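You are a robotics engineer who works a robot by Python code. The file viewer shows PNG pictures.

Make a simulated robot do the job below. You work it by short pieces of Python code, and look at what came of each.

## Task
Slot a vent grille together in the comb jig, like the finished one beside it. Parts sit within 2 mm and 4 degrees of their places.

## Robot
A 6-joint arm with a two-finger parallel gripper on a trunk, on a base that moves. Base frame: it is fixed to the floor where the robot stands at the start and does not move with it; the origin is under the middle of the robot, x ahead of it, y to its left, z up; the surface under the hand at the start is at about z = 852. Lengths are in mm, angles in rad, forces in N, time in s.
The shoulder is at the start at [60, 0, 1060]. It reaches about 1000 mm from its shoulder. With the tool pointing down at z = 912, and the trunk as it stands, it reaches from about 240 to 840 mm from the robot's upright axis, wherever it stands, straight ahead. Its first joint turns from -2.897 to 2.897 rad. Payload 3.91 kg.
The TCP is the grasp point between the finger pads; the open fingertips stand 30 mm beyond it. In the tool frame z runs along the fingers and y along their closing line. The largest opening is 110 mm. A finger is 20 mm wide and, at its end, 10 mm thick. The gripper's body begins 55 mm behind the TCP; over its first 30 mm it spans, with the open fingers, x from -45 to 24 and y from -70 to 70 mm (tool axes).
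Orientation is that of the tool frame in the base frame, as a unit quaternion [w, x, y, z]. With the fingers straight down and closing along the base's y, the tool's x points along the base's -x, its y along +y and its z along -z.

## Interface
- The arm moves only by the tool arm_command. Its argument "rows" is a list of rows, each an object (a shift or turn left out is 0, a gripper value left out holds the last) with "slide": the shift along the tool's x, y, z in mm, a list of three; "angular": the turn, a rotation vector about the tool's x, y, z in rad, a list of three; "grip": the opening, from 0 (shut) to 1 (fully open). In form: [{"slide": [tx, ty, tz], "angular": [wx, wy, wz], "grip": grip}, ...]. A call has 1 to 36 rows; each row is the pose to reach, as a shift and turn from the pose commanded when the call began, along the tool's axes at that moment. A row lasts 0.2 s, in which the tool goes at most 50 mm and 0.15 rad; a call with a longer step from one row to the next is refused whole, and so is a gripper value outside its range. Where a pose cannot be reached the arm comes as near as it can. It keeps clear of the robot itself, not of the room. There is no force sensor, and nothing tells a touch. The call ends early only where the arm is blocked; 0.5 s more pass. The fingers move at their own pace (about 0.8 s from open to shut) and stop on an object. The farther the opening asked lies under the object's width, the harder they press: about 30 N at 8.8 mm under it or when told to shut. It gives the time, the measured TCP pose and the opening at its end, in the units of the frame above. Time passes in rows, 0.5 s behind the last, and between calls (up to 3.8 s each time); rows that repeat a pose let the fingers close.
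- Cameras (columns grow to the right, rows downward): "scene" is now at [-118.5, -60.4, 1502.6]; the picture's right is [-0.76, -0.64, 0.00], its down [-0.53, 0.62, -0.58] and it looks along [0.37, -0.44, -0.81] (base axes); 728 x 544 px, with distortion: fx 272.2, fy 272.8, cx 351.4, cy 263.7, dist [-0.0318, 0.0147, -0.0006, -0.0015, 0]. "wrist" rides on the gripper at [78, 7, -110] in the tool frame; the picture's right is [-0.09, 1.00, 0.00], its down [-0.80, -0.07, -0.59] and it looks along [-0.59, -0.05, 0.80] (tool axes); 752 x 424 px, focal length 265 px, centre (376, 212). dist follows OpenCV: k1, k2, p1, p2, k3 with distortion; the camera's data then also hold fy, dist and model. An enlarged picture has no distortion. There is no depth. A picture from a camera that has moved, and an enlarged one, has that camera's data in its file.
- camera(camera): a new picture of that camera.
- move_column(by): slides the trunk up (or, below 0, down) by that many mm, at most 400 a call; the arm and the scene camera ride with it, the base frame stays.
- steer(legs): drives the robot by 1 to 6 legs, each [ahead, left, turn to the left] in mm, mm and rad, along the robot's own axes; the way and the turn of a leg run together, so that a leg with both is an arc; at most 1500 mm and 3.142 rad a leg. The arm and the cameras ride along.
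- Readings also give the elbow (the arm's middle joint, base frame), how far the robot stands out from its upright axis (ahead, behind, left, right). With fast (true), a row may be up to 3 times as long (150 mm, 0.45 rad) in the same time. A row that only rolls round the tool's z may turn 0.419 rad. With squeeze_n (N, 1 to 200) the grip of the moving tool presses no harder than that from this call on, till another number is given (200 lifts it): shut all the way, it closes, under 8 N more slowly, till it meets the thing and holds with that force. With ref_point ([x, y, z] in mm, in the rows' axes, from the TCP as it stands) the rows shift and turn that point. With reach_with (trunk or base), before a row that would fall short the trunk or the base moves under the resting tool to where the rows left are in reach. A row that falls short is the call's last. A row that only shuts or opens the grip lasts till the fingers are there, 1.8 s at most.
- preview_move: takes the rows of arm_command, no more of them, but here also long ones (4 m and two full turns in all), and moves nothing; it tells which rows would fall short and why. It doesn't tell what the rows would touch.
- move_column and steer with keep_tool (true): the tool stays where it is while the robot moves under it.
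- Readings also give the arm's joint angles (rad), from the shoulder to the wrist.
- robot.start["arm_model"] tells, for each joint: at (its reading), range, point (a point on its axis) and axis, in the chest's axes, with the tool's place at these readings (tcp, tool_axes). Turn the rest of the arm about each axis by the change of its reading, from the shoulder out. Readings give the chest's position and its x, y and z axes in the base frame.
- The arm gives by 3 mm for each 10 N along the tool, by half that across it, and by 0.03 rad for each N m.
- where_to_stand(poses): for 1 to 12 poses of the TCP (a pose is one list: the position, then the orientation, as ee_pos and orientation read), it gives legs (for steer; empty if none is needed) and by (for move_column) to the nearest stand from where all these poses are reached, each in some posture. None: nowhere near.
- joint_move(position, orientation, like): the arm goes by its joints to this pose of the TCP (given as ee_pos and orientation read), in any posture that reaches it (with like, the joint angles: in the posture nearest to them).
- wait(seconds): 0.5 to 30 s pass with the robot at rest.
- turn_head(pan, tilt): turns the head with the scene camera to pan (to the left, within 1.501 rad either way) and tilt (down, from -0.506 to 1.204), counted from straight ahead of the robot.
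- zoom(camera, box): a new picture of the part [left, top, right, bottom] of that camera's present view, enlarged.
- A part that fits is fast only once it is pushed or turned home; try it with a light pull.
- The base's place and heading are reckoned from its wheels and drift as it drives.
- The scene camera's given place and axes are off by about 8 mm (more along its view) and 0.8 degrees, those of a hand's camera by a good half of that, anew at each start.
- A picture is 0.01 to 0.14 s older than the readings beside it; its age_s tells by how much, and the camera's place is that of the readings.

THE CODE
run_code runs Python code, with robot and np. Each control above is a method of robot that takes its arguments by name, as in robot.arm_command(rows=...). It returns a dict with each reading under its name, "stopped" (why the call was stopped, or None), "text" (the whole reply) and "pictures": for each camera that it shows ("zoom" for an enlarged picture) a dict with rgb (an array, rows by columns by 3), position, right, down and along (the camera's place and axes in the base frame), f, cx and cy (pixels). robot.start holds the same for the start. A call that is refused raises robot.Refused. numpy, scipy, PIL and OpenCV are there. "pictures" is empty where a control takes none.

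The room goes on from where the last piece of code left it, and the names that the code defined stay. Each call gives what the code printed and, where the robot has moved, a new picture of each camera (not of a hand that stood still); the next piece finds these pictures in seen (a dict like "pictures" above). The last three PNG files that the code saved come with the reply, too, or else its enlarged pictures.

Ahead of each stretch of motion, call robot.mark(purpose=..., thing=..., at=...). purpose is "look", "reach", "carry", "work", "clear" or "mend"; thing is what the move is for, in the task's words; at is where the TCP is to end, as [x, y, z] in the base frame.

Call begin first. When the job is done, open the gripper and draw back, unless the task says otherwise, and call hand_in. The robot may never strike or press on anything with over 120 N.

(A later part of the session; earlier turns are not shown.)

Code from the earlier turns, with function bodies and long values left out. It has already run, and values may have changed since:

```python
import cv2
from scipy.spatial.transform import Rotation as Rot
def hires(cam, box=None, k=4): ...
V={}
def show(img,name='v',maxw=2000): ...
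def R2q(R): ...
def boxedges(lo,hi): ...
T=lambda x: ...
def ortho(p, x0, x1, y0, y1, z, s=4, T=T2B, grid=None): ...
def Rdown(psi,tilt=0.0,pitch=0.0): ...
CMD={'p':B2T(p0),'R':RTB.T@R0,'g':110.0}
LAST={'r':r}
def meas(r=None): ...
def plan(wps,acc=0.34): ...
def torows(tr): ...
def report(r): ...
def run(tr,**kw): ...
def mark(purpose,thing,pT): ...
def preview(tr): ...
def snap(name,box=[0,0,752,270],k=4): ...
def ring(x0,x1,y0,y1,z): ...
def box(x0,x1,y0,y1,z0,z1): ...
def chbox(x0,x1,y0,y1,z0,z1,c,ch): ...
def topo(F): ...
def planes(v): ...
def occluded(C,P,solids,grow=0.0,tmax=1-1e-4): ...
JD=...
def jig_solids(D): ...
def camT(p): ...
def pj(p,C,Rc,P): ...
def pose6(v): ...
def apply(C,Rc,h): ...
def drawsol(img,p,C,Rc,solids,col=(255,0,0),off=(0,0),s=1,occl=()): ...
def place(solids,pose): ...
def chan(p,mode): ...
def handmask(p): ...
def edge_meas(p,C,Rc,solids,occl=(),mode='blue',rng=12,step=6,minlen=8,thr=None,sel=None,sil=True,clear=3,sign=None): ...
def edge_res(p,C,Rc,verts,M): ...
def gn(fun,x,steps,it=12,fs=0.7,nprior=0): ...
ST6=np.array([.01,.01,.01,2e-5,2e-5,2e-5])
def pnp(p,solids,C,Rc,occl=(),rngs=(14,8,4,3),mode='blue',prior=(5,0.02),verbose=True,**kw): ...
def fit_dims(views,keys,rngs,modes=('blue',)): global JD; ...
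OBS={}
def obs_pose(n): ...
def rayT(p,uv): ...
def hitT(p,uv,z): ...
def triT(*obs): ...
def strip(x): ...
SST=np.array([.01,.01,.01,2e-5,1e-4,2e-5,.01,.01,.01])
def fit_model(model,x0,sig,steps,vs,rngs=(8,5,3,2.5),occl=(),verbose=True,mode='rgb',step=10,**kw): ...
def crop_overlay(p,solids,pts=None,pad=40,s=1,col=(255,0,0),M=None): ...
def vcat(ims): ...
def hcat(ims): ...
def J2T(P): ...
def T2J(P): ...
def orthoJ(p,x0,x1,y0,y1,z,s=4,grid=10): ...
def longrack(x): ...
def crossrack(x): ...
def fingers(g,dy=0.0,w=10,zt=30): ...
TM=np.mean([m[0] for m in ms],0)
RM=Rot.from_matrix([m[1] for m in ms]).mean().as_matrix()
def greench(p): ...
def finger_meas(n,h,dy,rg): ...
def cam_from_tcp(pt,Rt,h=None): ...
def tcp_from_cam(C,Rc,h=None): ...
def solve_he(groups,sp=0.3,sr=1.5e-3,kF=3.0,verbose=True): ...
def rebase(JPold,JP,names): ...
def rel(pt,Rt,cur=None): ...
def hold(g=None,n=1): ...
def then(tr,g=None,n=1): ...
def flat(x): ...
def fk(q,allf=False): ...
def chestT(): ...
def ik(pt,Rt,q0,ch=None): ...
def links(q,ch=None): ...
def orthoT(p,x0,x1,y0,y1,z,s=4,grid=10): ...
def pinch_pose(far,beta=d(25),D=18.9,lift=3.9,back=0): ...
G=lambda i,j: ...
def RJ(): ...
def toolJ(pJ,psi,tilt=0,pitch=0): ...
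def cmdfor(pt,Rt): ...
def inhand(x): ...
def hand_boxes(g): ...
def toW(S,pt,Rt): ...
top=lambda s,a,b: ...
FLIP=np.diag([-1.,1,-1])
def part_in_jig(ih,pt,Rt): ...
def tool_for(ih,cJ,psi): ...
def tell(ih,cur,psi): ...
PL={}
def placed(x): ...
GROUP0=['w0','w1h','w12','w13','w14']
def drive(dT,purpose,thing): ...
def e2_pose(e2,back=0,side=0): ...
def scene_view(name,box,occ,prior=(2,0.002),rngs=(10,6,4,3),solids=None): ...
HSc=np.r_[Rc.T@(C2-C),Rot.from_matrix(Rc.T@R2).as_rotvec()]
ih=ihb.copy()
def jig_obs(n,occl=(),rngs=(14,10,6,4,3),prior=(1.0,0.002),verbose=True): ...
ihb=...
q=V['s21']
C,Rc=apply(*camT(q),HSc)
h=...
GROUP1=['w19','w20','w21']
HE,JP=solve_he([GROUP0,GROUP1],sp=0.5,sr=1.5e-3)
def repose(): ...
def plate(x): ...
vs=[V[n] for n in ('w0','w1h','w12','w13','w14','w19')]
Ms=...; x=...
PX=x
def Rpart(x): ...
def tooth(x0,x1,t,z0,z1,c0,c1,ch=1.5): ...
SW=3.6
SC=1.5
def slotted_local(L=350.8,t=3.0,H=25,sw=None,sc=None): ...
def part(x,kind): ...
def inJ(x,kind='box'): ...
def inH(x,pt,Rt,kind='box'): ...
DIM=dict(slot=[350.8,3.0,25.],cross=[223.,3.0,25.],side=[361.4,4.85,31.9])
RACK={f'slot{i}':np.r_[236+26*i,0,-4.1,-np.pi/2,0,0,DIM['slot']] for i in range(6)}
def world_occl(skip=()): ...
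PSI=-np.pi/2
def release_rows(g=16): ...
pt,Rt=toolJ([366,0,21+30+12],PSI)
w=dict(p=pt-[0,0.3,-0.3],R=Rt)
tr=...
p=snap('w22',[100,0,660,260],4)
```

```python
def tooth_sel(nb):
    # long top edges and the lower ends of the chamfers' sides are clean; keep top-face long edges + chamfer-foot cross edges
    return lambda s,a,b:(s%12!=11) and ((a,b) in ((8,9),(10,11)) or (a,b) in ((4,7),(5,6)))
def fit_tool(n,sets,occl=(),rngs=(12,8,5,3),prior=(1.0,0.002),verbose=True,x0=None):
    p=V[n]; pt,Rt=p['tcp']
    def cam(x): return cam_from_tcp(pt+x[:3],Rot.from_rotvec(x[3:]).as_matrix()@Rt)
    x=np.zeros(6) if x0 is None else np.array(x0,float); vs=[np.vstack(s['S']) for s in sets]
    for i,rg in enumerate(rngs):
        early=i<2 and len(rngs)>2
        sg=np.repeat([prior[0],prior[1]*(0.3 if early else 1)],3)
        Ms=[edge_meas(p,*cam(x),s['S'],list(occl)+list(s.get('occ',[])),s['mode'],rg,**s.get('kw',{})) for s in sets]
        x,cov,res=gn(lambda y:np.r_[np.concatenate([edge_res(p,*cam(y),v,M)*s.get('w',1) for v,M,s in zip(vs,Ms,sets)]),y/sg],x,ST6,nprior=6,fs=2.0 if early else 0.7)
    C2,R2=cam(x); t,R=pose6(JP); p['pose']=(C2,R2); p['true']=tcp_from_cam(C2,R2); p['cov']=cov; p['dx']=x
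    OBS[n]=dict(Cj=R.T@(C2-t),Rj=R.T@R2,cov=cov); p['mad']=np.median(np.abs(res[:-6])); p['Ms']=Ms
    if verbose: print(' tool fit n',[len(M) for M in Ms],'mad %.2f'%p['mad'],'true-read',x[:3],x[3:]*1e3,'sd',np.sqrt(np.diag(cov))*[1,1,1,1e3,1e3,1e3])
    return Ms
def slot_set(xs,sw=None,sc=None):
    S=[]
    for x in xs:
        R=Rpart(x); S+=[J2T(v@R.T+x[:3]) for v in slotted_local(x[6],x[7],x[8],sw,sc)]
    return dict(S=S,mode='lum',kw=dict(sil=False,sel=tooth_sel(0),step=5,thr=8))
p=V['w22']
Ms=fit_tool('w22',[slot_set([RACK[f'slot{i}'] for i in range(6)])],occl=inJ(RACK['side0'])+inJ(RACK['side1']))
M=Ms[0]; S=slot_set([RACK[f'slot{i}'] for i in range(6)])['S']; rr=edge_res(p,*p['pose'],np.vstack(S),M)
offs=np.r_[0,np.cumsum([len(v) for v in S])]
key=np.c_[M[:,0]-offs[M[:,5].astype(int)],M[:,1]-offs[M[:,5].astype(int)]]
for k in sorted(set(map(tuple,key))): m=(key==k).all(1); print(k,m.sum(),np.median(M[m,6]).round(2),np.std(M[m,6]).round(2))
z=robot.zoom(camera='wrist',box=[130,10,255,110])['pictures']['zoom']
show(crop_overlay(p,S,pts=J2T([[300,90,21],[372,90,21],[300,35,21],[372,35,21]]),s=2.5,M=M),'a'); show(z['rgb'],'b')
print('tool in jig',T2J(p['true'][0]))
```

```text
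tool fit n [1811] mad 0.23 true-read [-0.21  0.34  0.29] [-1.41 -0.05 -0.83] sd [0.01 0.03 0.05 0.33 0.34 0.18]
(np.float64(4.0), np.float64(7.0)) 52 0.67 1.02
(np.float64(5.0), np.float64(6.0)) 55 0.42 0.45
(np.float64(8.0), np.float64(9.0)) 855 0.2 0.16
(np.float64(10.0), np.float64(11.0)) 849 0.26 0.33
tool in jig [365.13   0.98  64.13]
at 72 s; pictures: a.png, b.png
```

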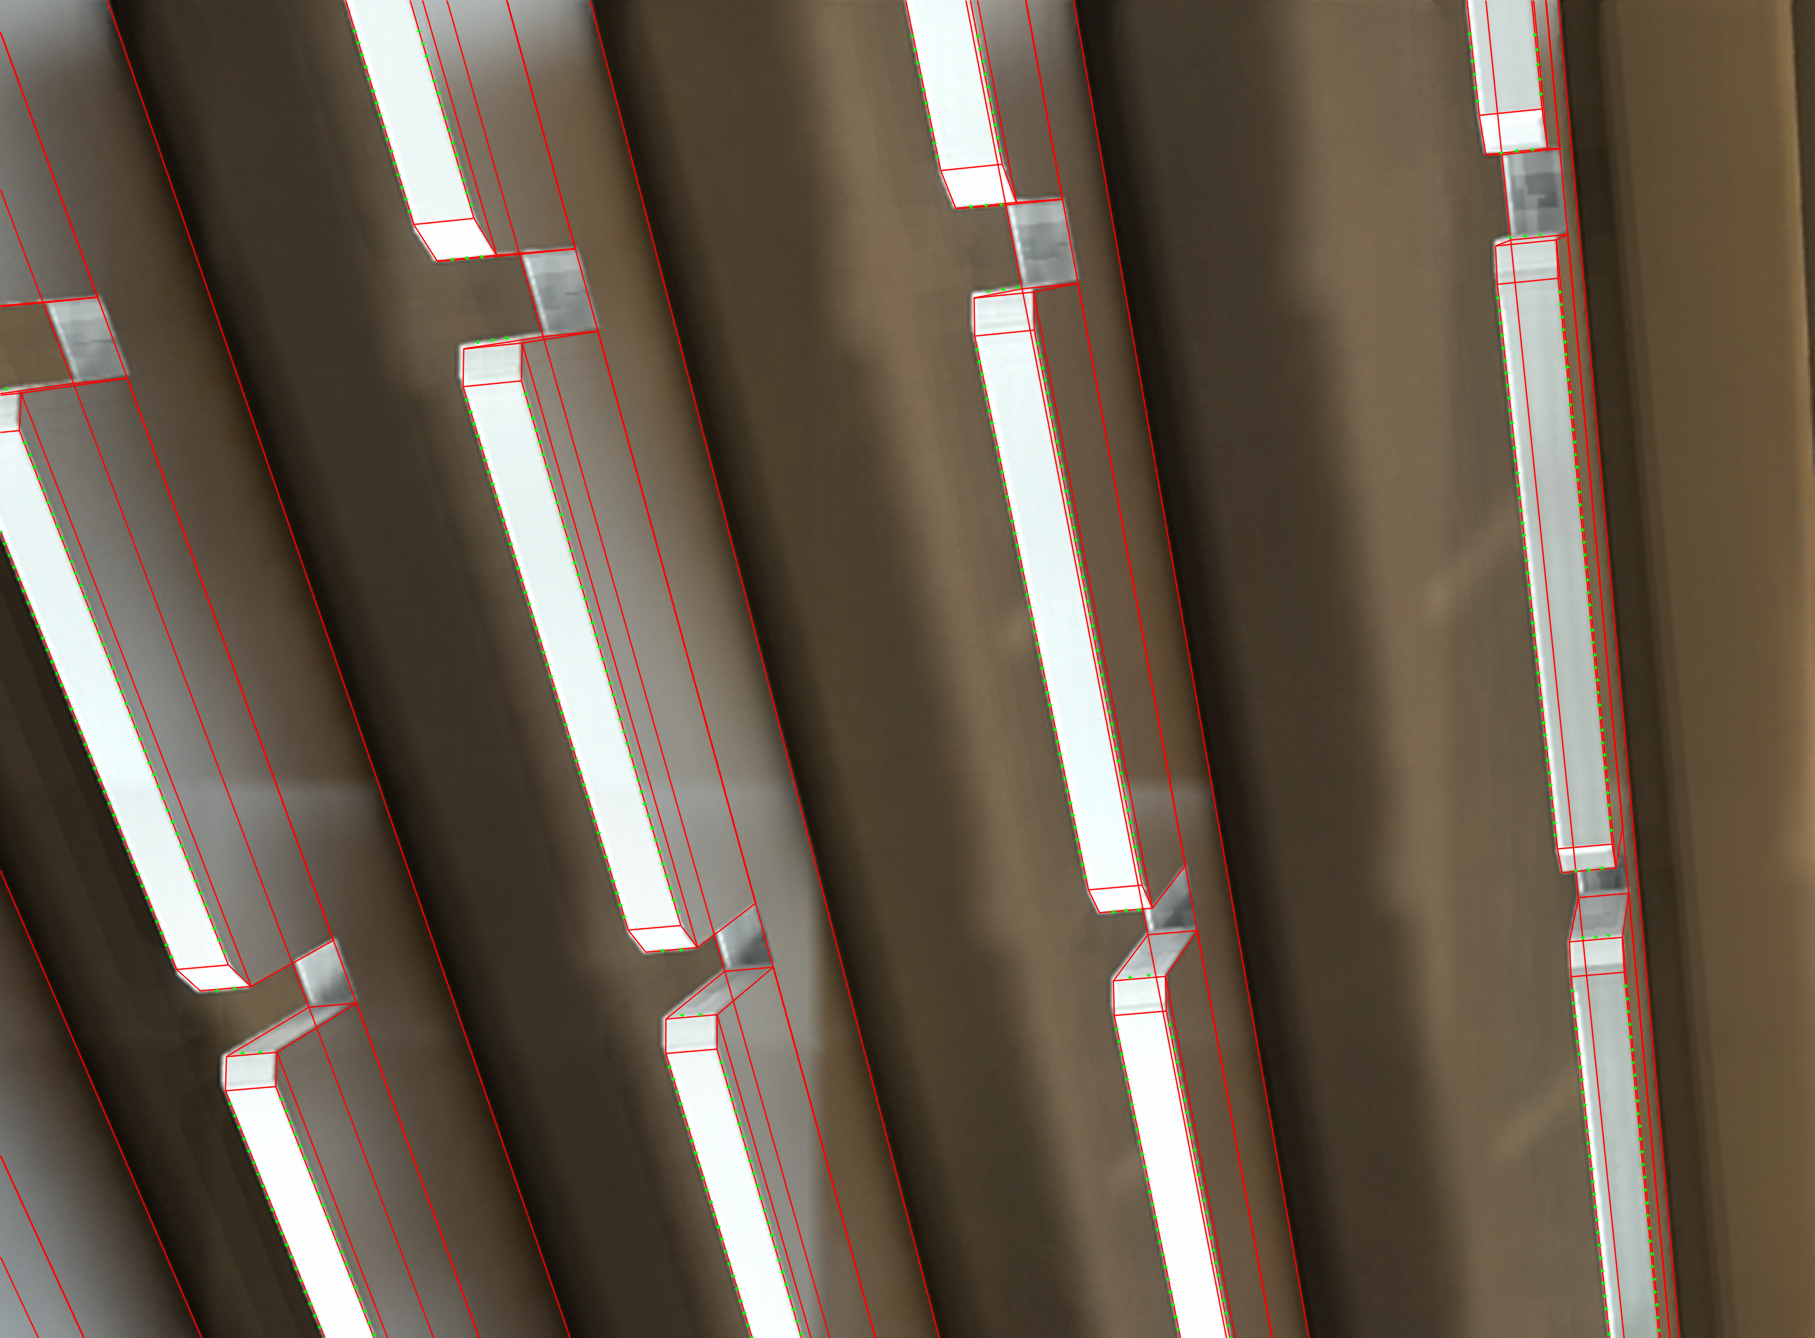

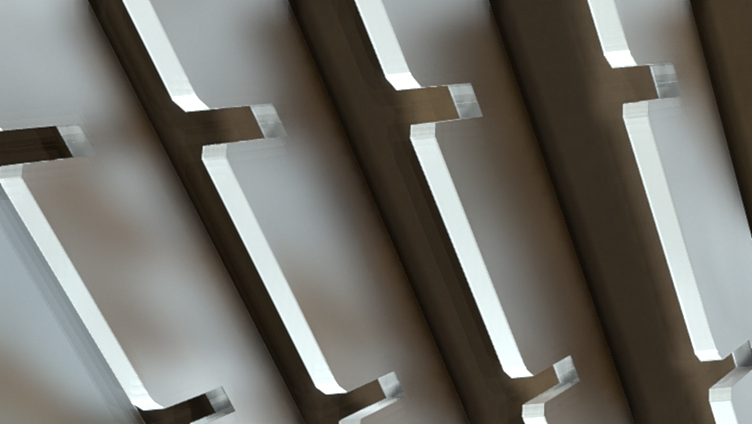

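```python
def soft(target,cur,k=0.6):
    e=Rot.from_matrix(target[1]@cur[1].T).as_rotvec()
    return rel(target[0],Rot.from_rotvec(k*e).as_matrix()@cur[1],cur)
w=soft(toolJ([366,0,35],PSI),V['w22']['true'])
tr=plan([dict(p=w['p'],R=w['R'],v=12)])
tr=then(then(then(tr),8),0,2)
mark('reach','slotted long strip',w['p'])
r=run(tr)
def fit_inhand(n,x0,kind,sig=(3,1.5,3,.02,0,.02,0,0,0),rngs=(14,8,5,3)):
    p=dict(V[n]); p['pose']=apply(TM,RM,HE); I=(np.zeros(3),np.eye(3))
    if kind=='slot': kw=dict(sel=tooth_sel(0),thr=6)
    else: kw=dict(sel=lambda s,a,b:(a,b) in ((4,5),(6,7)),thr=4)
    x,sd,Ms=fit_model(lambda x:inH(x,*I,kind),x0,sig,SST,[p],rngs=rngs,step=4,mode='lum',verbose=False,**kw)
    rr=edge_res(p,*p['pose'],np.vstack(inH(x,*I,kind)),Ms[0])
    print(' in hand',x[:3],'yaw,lean,pitch',x[3:6]*1e3,'n',len(rr),'mad %.2f'%np.median(np.abs(rr)),'sd',sd[:3],sd[3:6]*1e3)
    return x,Ms[0],p
p=snap('w23',[280,0,468,208],4)
ih,M,pp=fit_inhand('w23',np.r_[0,0.15,-39,0,0,0,DIM['slot']],'slot')
show(crop_overlay(pp,inH(ih,np.zeros(3),np.eye(3),'slot'),pts=[[90,-15,14],[90,15,14],[0,0,14]],M=M,s=1.5),'a')
```

```text
t 73.8 stopped None tcp [787.8  388.39 886.9 ] err [-0.59  0.15  0.17] rot err mrad [10.74  1.94 -1.23] grip 2.4 J [0.768, 1.25, 0.0, 0.606, 0.007, 1.283, 1.67]
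["joints allow a turn about the tool's z of: [1.222, -4.538]"]
 in hand [ -0.17   0.05 -38.43] yaw,lean,pitch [ 0.82  0.   -4.52] n 284 mad 0.12 sd [0.15 0.03 0.21] [0.65 0.   5.98]
at 74 s; pictures: scene, wrist, a.png
```

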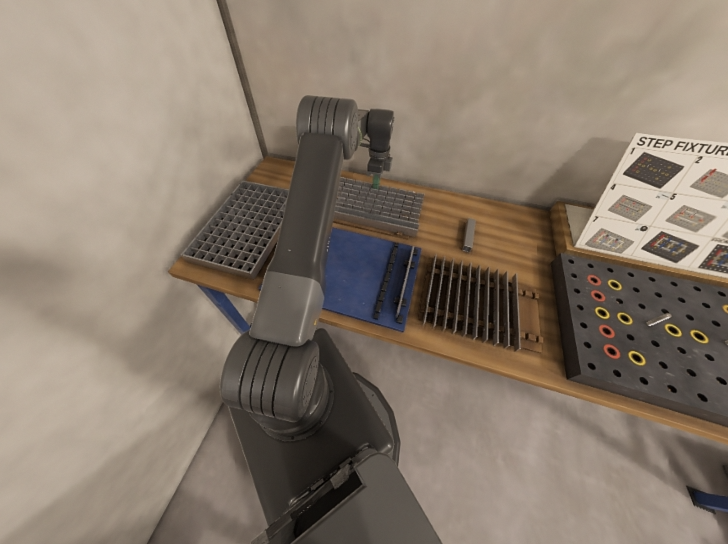

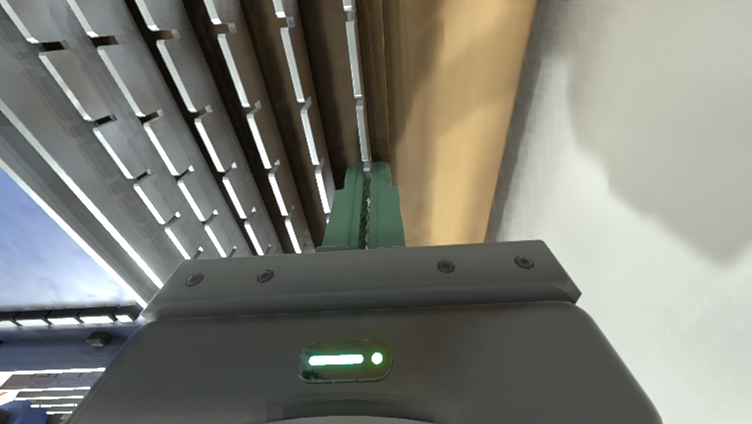

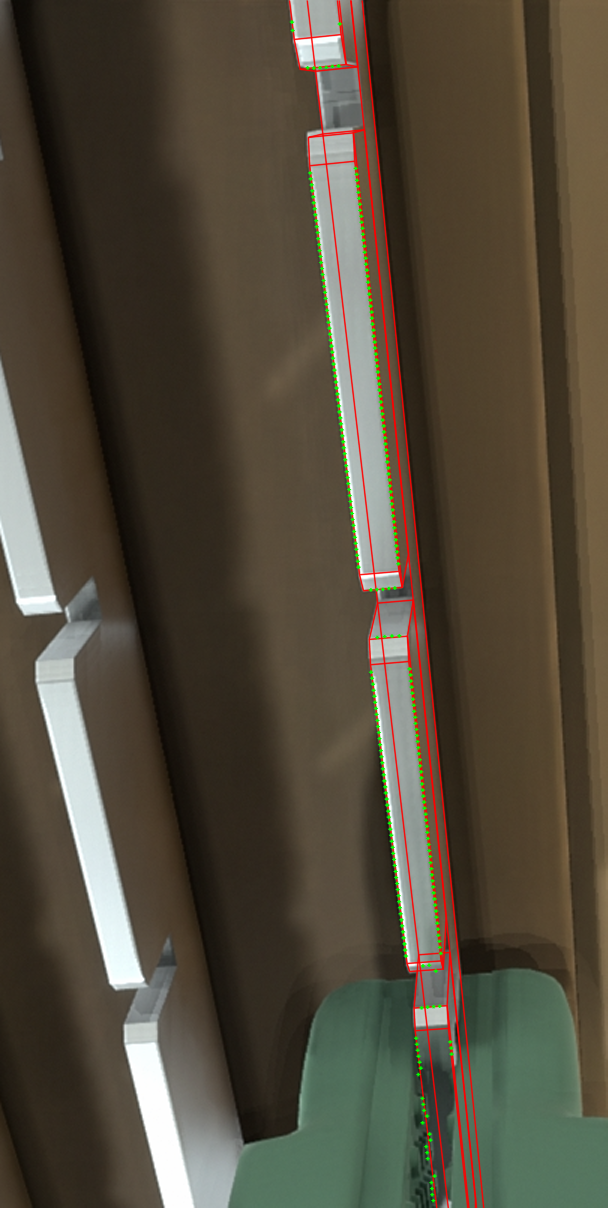

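```python
def part_pose(ih,cur):
    pt,Rt=cur; RU=Rt@FLIP
    c=T2J(pt+RU@ih[:3]); R=RJ().T@RU@Rpart(ih); e=Rot.from_matrix(R).as_euler('ZYX')
    return np.r_[c,e[0],e[2],e[1],ih[6:]]
def tool_of(ih,x):
    RU=RJ()@Rpart(x)@Rpart(ih).T
    return J2T(x[:3])-RU@ih[:3],RU@FLIP
def inhand_from(x,cur):
    pt,Rt=cur; RU=Rt@FLIP; e=Rot.from_matrix(RU.T@RJ()@Rpart(x)).as_euler('ZYX')
    return np.r_[RU.T@(J2T(x[:3])-pt),e[0],e[2],e[1],x[6:]]
def say(x,psi,txt='part'): print(' %s at'%txt,x[:3],'yaw,lean,pitch mrad',(x[3:6]-[psi,0,0])*1e3)
g0=inhand_from(RACK['slot5'],meas()); say(g0,0,'from the reading')
ih,M,pp=fit_inhand('w23',np.r_[ih[:5],g0[5],DIM['slot']],'slot',sig=(3,1.5,3,.02,0,.003,0,0,0),rngs=(5,3))
ERRS=[]
def log_err():
    pm,Rm=meas(); ERRS.append((T2J(CMD['p']),pm-CMD['p'],Rot.from_matrix(Rm@CMD['R'].T).as_rotvec()))
def open_loop(target,dp,dr): return dict(p=target[0]-np.array(dp),R=Rot.from_rotvec(-np.array(dr)*1e-3).as_matrix()@target[1])
XS=[-80,-48,-16,16,48,80]
PITCH=0.022
hov=np.r_[80,2.0,39.5,PSI,0,PITCH,DIM['slot']]
print('ends',[T2J(v).round(1) for v in inJ(hov)[0][[0,1]]])
w=open_loop(tool_of(ih,hov),[-0.5,0.3,1.2],[6.5,3,-1.5])
tr=plan([dict(p=CMD['p']+[0,0,56],v=22,b=18),dict(p=w['p']+[12,0,10],R=w['R'],v=42,b=14),dict(p=w['p'],v=10)])
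print([T2J(P).round().tolist() for P,R,g in tr])
held=RACK.pop('slot5')
mark('carry','slotted long strip',w['p'])
r=run(tr); log_err()
p=snap('w24',[0,0,752,260],4); p['pose']=cam_from_tcp(*p['tcp'])
show(drawsol(p['rgb'].copy(),p,*p['pose'],inH(ih,*p['tcp'],'slot')+plate(PX)+place(jig_solids(JD),JP)+world_occl()),'a',1990)
q=hires('scene',[290,190,430,335],6); V['s24']=q; q['pose']=apply(*camT(q),HSc)
show(drawsol(cv2.resize(q['rgb'],None,fx=2,fy=2,interpolation=cv2.INTER_CUBIC),q,*q['pose'],inH(ih,*p['tcp'],'slot')+place(jig_solids(JD),JP),s=2),'b')
```

```text
from the reading at [ -0.81  -0.27 -38.45] yaw,lean,pitch mrad [ 1.16 -0.02 -8.4 ]
 in hand [ -0.08   0.06 -38.35] yaw,lean,pitch [ 1.14  0.   -7.99] n 286 mad 0.13 sd [0.07 0.03 0.15] [0.45 0.   2.72]
ends [array([ 78.5, 177.4,  43.4]), array([  78.5, -173.4,   35.6])]
[[367.0, -1.0, 41.0], [367.0, -1.0, 61.0], [365.0, -1.0, 82.0], [343.0, -1.0, 90.0], [305.0, -1.0, 89.0], [265.0, -1.0, 89.0], [225.0, -0.0, 88.0], [184.0, -0.0, 88.0], [144.0, 0.0, 87.0], [112.0, 0.0, 87.0], [94.0, 0.0, 85.0], [85.0, 0.0, 80.0], [80.0, 0.0, 77.0]]
t 77.0 stopped None tcp [500.09 388.4  929.5 ] err [-1.87 -0.62  0.36] rot err mrad [ 2.52 -1.4   1.  ] grip 2.4 J [0.707, 0.656, 0.0, 1.719, 0.033, 0.757, 1.709]
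["joints allow a turn about the tool's z of: [1.222, -4.712]"]
at 77 s; pictures: scene, wrist, a.png, b.png
```

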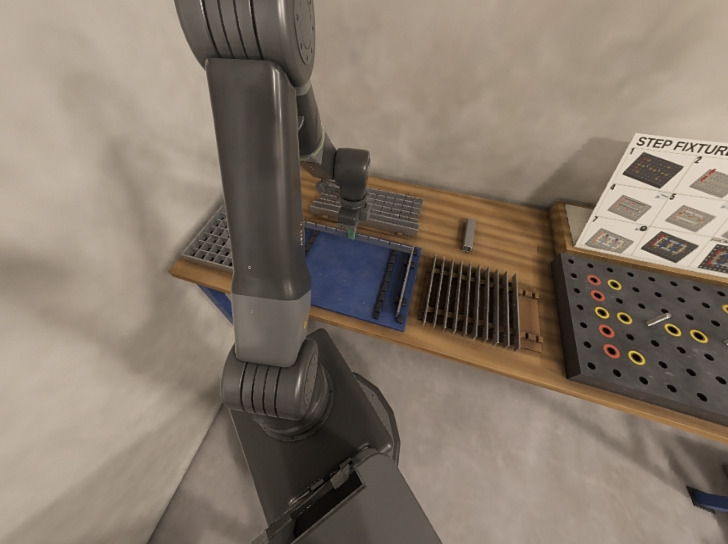

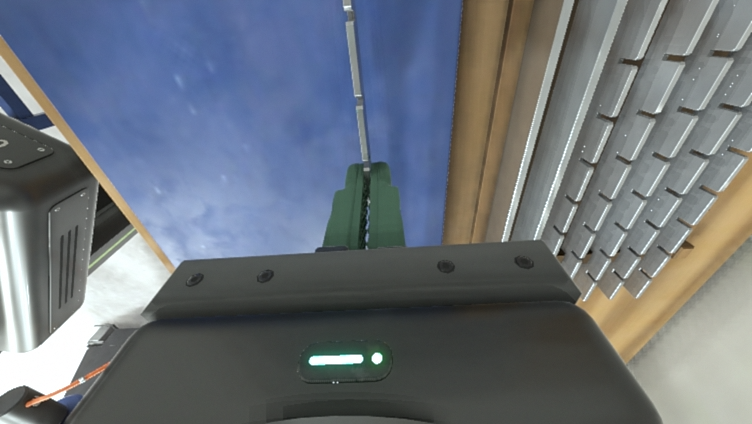

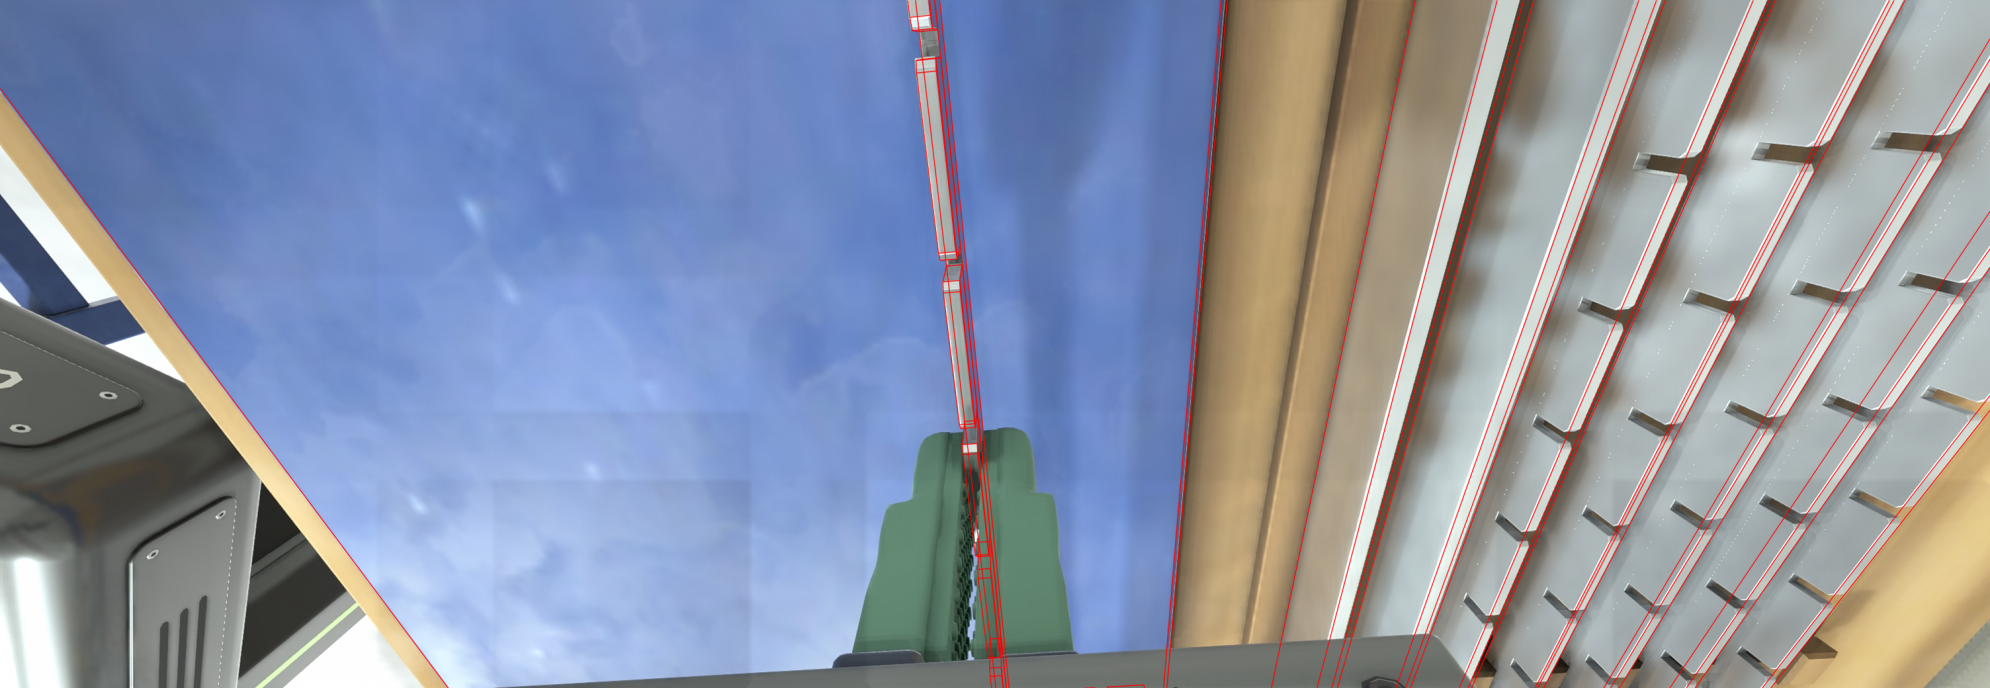

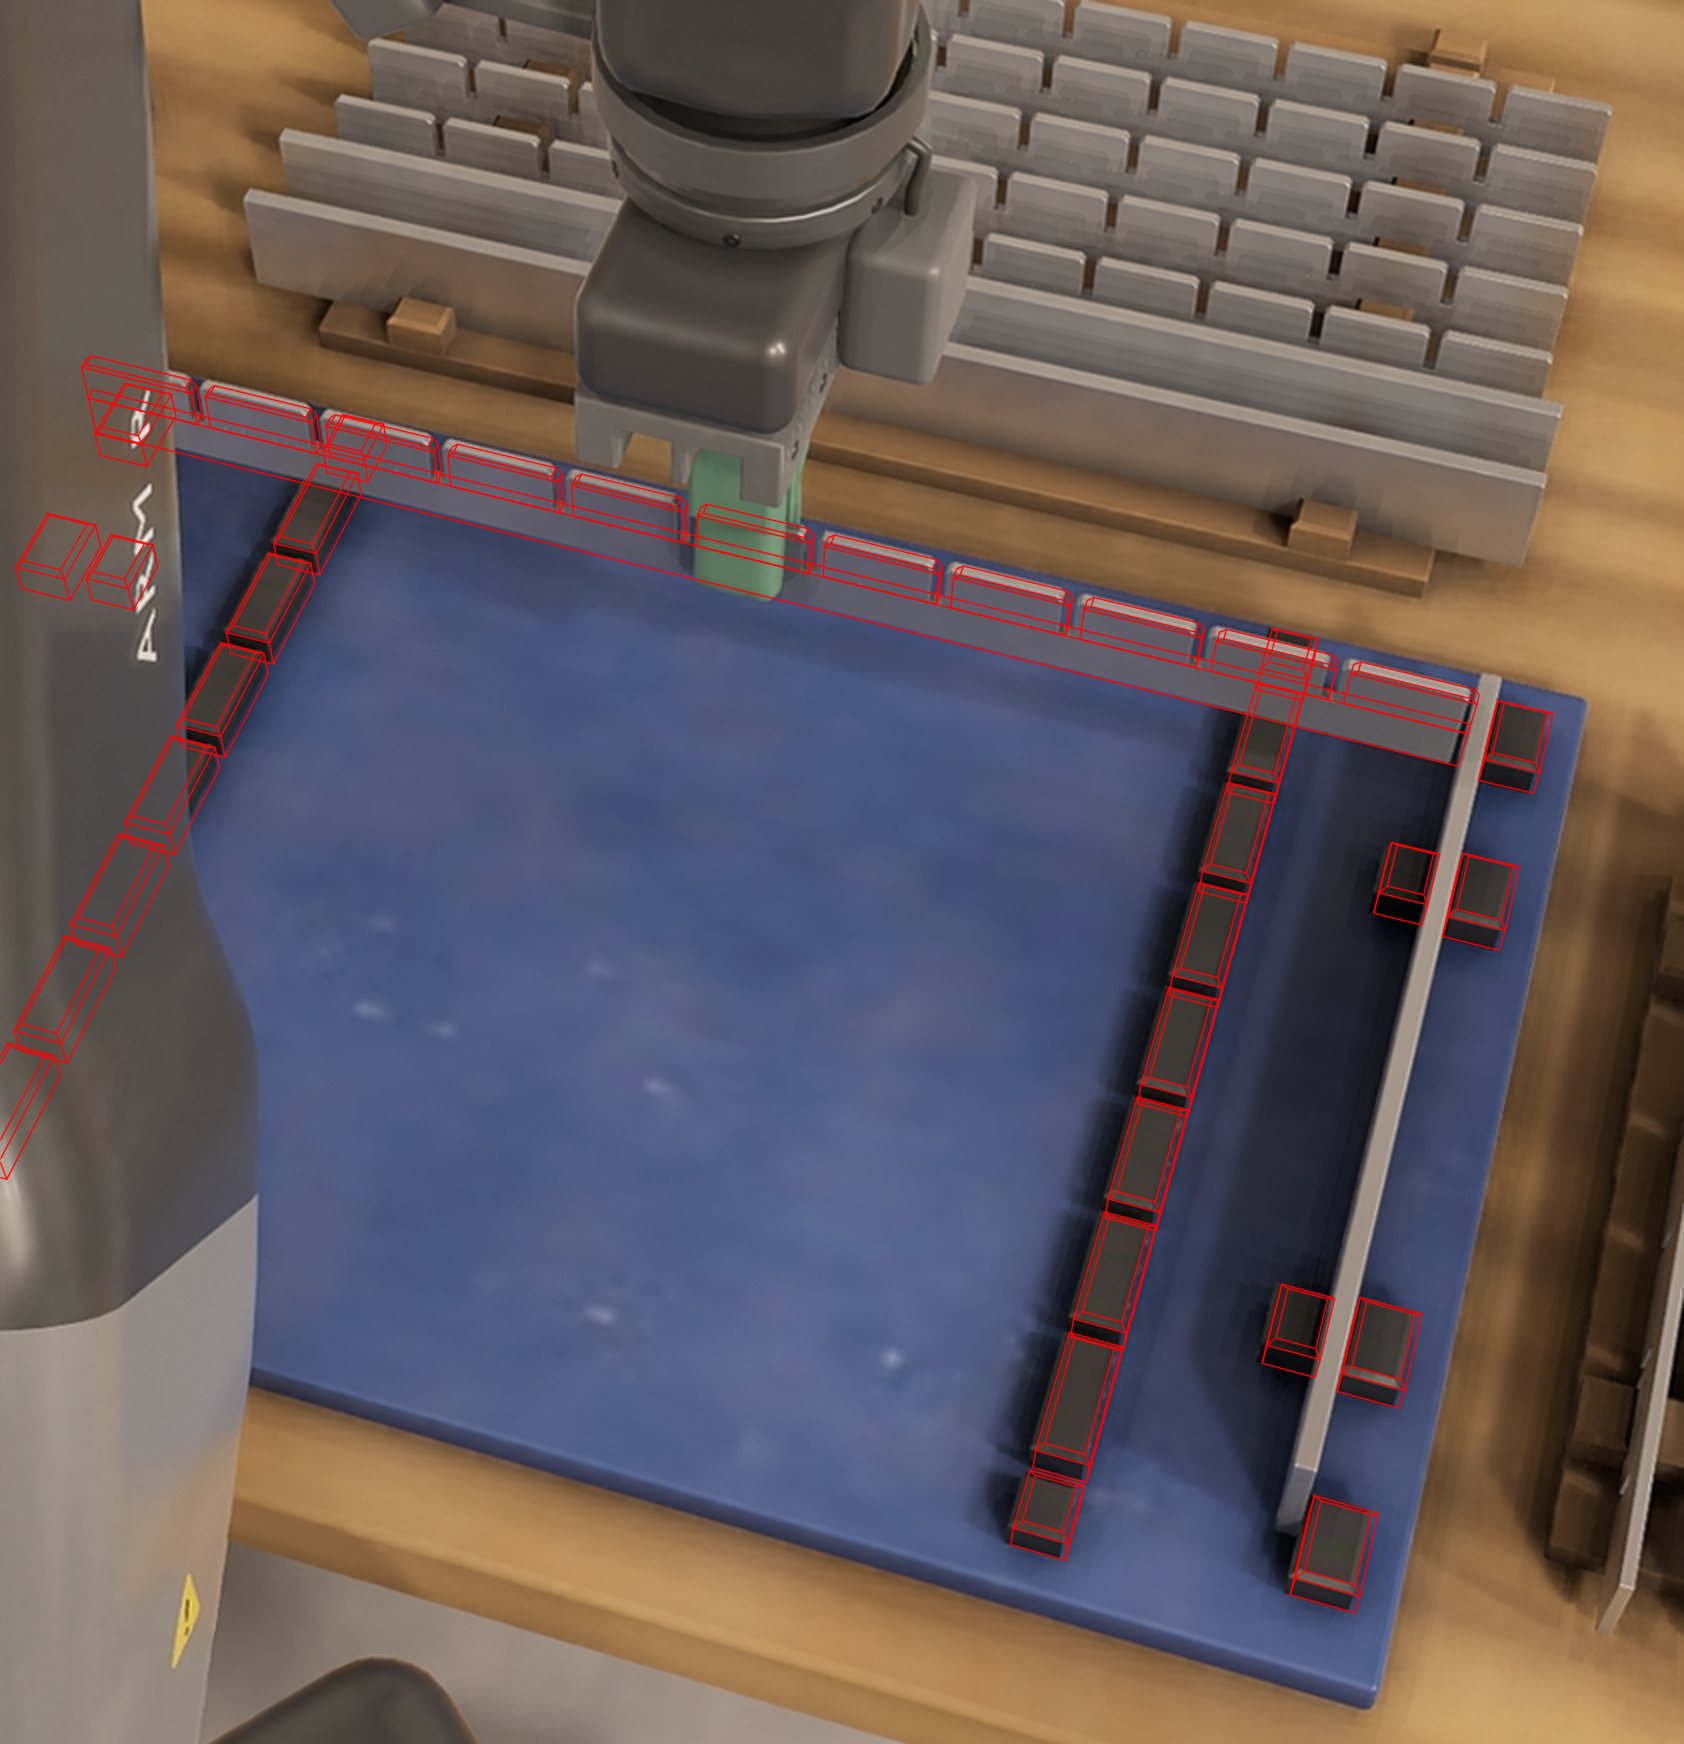

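```python
def plate_set(occ=()): return dict(S=plate(PX),mode='blue',occ=list(occ),kw=dict(step=8,clear=0,sign=-1,thr=10))
def blocks_set(): return dict(S=place(jig_solids(JD),JP),mode='blue',kw=dict())
def arm_boxes():
    q=LAST['r']['joint angles']; L=links(q); c,Rc=chestT(); sh=c+Rc@np.array([60,0,0]); out=[]
    for a,b,h in ((sh-[0,0,200],sh,100),(sh,L['elbow'],75),(L['elbow'],L['foreEnd'],75),(L['foreEnd'],L['wrist'],55)):
        z=(b-a)/np.linalg.norm(b-a); x=np.cross(z,[0.3,0.9,0.1]); x/=np.linalg.norm(x); R=np.c_[x,np.cross(z,x),z]
        out.append(box(-h*.85,h*.85,-h*.85,h*.85,-40,np.linalg.norm(b-a)+40)@R.T+a)
    return out
def scene_fit(q,occ,extra=()):
    C,Rc=apply(*camT(q),HSc)
    sets=[blocks_set(),plate_set(place(jig_solids(JD),JP))]+list(extra); vs=[np.vstack(s['S']) for s in sets]; h=np.zeros(6); sg=np.repeat([1.5,0.002],3)
    for rg in (9,6,4,2.5):
        Ms=[edge_meas(q,*apply(C,Rc,h),s['S'],list(occ)+list(s.get('occ',[])),s['mode'],rg,**s['kw']) for s in sets]
        h,cov,res=gn(lambda y:np.r_[np.concatenate([edge_res(q,*apply(C,Rc,y),v,M) for v,M in zip(vs,Ms)]),y/sg],h,ST6,nprior=6)
    q['pose']=apply(C,Rc,h); print(' scene fit n',[len(M) for M in Ms],'mad %.2f'%np.median(np.abs(res)),h[:3],h[3:]*1e3)
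def slot_scene_sel(s,a,b):
    if s%12==11: return (a,b) in ((0,1),(2,3),(0,4),(1,5),(2,6),(3,7))
    return (a,b) in ((0,4),(1,5),(2,6),(3,7),(8,9),(10,11))
def scene_part(q,x0,kind,occ,sig=(0,2,1.5,0,0,.01,0,0,0),rngs=(6,4,2.5)):
    kw=dict(sel=slot_scene_sel,sil=True,minlen=7) if kind=='slot' else dict(sil=True)
    x,sd,Ms=fit_model(lambda x:inJ(x,kind),x0,sig,SST,[q],rngs=rngs,step=3,occl=occ,verbose=False,**kw)
    rr=edge_res(q,*q['pose'],np.vstack(inJ(x,kind)),Ms[0]); print(' scene part n',len(rr),'mad %.2f'%np.median(np.abs(rr)),'sd',sd[:3],sd[3:6]*1e3)
    return x,Ms[0]
p=V['w24']
ih,M,pp=fit_inhand('w24',ih,'slot',sig=(3,1.5,3,.02,0,.003,0,0,0),rngs=(8,5,3))
hp=inH(ih,*p['tcp'])
sides=[placed(RACK[k]) for k in RACK if k.startswith('side')]
Ms=fit_tool('w24',[plate_set(),slot_set([RACK[k] for k in RACK if k.startswith('slot')])],occl=hp+sides)
x=part_pose(ih,p['true']); say(x,PSI,'wrist: strip')
q=V['s24']; occ=toW(hand_boxes(3),*p['true'])+arm_boxes()
scene_fit(q,occ+world_occl()+inJ(x))
xs,Mq=scene_part(q,x,'slot',occ+world_occl()); say(xs,PSI,'scene: strip')
show(crop_overlay(q,inJ(xs,'slot'),s=2.5,M=Mq),'a')
```

```text
in hand [ -0.08   0.06 -38.42] yaw,lean,pitch [ 2.5   0.   -8.37] n 272 mad 0.11 sd [0.07 0.03 0.16] [0.48 0.   2.75]
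 tool fit n [254, 1414] mad 0.73 true-read [0.29 0.87 0.02] [-0.62 -0.4  -0.83] sd [0.02 0.05 0.01 0.18 0.08 0.18]
 wrist: strip at [79.11  1.77 38.6 ] yaw,lean,pitch mrad [ 3.09  4.82 16.99]
 scene fit n [195, 160] mad 0.21 [-0.31  1.31 -2.19] [ 0.6   1.28 -2.17]
 scene part n 246 mad 0.05 sd [0.   0.09 0.1 ] [0.   0.   0.93]
 scene: strip at [79.11  2.13 38.59] yaw,lean,pitch mrad [ 3.09  4.82 20.04]
at 77 s; pictures: a.png
```

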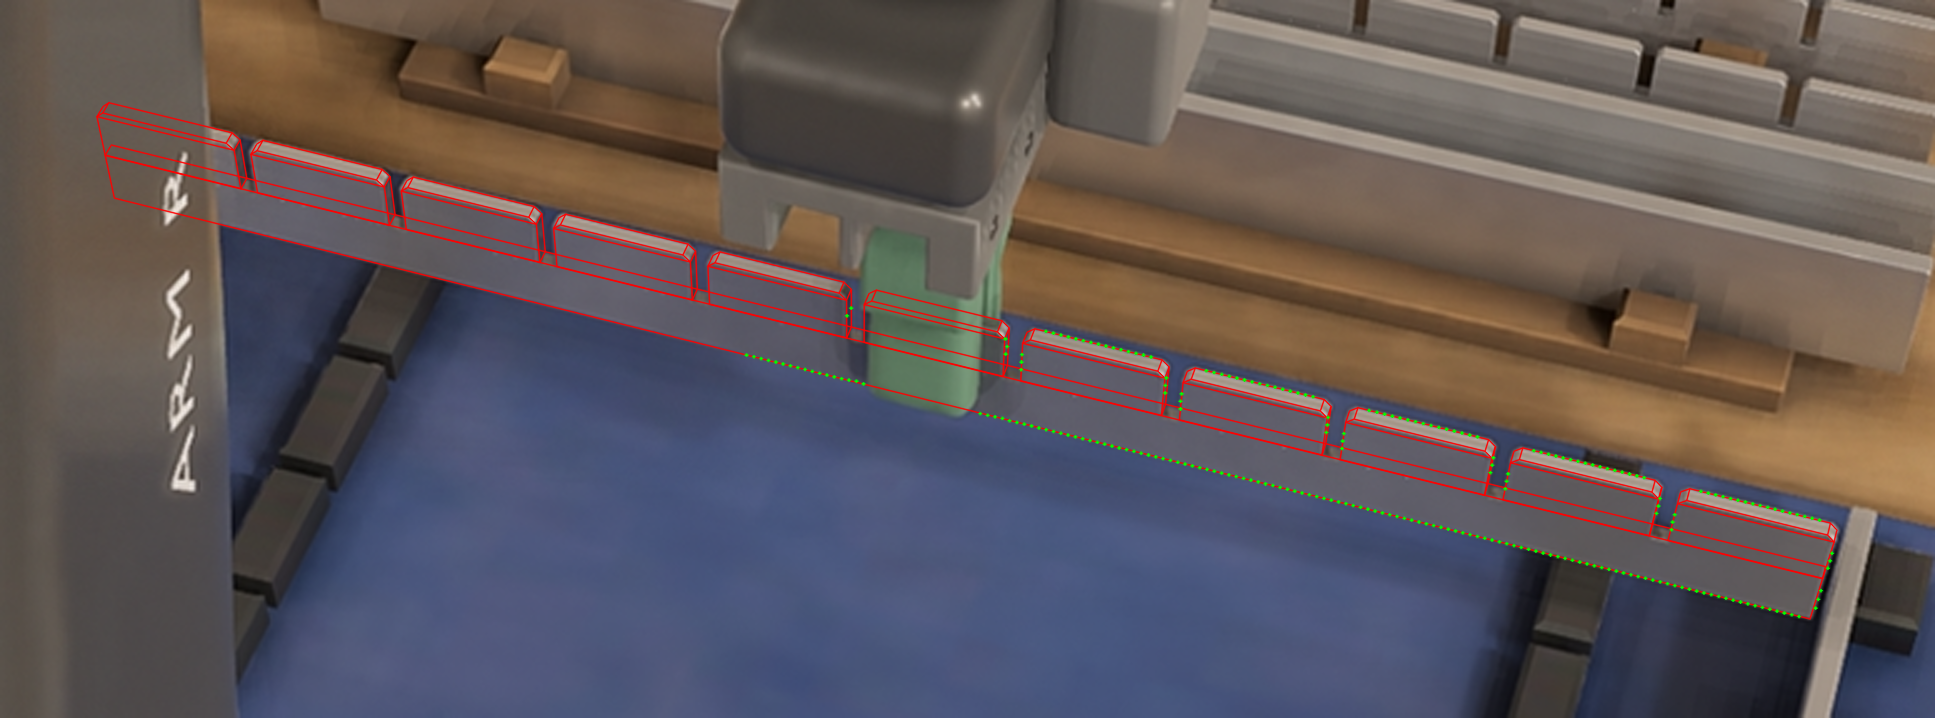

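```python
def part_path(ih,cur,xs,dims):
    wps=[]
    for x,v,b in xs:
        w=rel(*tool_of(ih,np.r_[x,dims]),cur); w.update(v=v,b=b); wps.append(w)
    return wps
def merged(ih,cur,xs):
    """in-hand pose that agrees with the part pose xs measured in the jig"""
    return inhand_from(xs,cur)
def slot_insert(X,ih,cur):
    return part_path(ih,cur,[([X,2.0,32,PSI,0,PITCH],5,1.2),([X,-0.8,30.5,PSI,0,PITCH],2.2,1.2),([X,-0.7,25,PSI,0,0.006],4,2),([X,0.1,14,PSI,0,0],7,3),([X,0.1,-1.0,PSI,0,0],4.5,0)],DIM['slot'])
cur=V['w24']['true']; xm=(x+xs)/2; ih=merged(ih,cur,xm)
wps=slot_insert(80,ih,cur); tr=plan(wps)
dq=(cur[0]-CMD['p'],cur[1]@CMD['R'].T)
for P,R,g in tr: y=part_pose(ih,(P+dq[0],dq[1]@R)); print(y[:3],(y[5]*1e3).round(),'ends z',(y[2]-175*y[5]).round(1),(y[2]+175*y[5]).round(1))
mark('carry','slotted long strip',tr[-1][0])
r=run(tr); log_err()
def look_long(n,ih,kind='slot',box=[0,0,752,260],extra=()):
    p=snap('w%d'%n,box,4)
    ih,M,pp=fit_inhand('w%d'%n,ih,kind,sig=(3,1.5,3,.02,0,.003,0,0,0) if kind=='slot' else (0,1.5,0,.02,0,0,0,0,0),rngs=(8,5,3))
    hp=inH(ih,*p['tcp']); sides=[placed(RACK[k]) for k in RACK if k.startswith('side')]
    sl=[RACK[k] for k in RACK if k.startswith('slot')]; pl=[placed(v) for v in PL.values()]
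    sets=[plate_set(pl+place(jig_solids(JD),JP)),dict(blocks_set(),occ=pl)]+([dict(slot_set(sl),w=0.3)] if sl else [])+list(extra)
    fit_tool('w%d'%n,sets,occl=hp+sides)
    x=part_pose(ih,p['true']); say(x,PSI,'wrist: strip')
    q=hires('scene',[290,190,430,335],6); V['s%d'%n]=q; occ=toW(hand_boxes(3),*p['true'])+arm_boxes()
    scene_fit(q,occ+world_occl()+inJ(x))
    xs,Mq=scene_part(q,x,kind,occ+world_occl()+place(jig_solids(JD),JP)); say(xs,PSI,'scene: strip')
    show(crop_overlay(q,inJ(xs,kind)[-1:],s=2.4,pad=50),'a')
    return ih,x,xs
ih,x,xs=look_long(25,ih)
```

```text
[79.62  1.98 34.79] 21.0 ends z 31.2 38.4
[80.    1.22 31.61] 22.0 ends z 27.8 35.5
[80.   -0.47 30.44] 21.0 ends z 26.7 34.2
[80.   -0.73 26.94] 12.0 ends z 24.9 29.0
[80.   -0.49 22.16] 4.0 ends z 21.4 22.9
[80.   -0.03 15.64] 1.0 ends z 15.5 15.8
[80.    0.1  10.97] 0.0 ends z 11.0 11.0
[80.    0.1   6.76] 0.0 ends z 6.8 6.8
[80.    0.1   2.55] 0.0 ends z 2.5 2.5
[80.   0.1 -1. ] 0.0 ends z -1.0 -1.0
t 80.1 stopped None tcp [502.49 387.68 889.8 ] err [-0.55 -0.12  0.24] rot err mrad [4.13 0.06 3.4 ] grip 2.4 J [0.702, 0.745, 0.0, 1.728, 0.01, 0.67, 1.73]
["joints allow a turn about the tool's z of: [1.222, -4.712]"]
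 in hand [ -0.49   0.16 -37.55] yaw,lean,pitch [ 1.53  0.   -5.94] n 286 mad 0.08 sd [0.07 0.03 0.15] [0.46 0.   2.78]
 tool fit n [199, 0, 862] mad 0.28 true-read [-0.72  0.15  0.8 ] [-1.37  1.62 -1.17] sd [0.02 0.1  0.01 0.37 0.1  0.32]
 wrist: strip at [80.28  0.13  0.54] yaw,lean,pitch mrad [ 1.08 -3.48  1.79]
 scene fit n [187, 158] mad 0.20 [-0.33  1.17 -2.05] [ 0.44  1.35 -2.23]
 scene part n 209 mad 0.05 sd [0.   0.12 0.11] [0.   0.   1.07]
 scene: strip at [80.28  0.15 -0.68] yaw,lean,pitch mrad [ 1.08 -3.48  0.44]
at 80 s; pictures: scene, wrist, a.png
```

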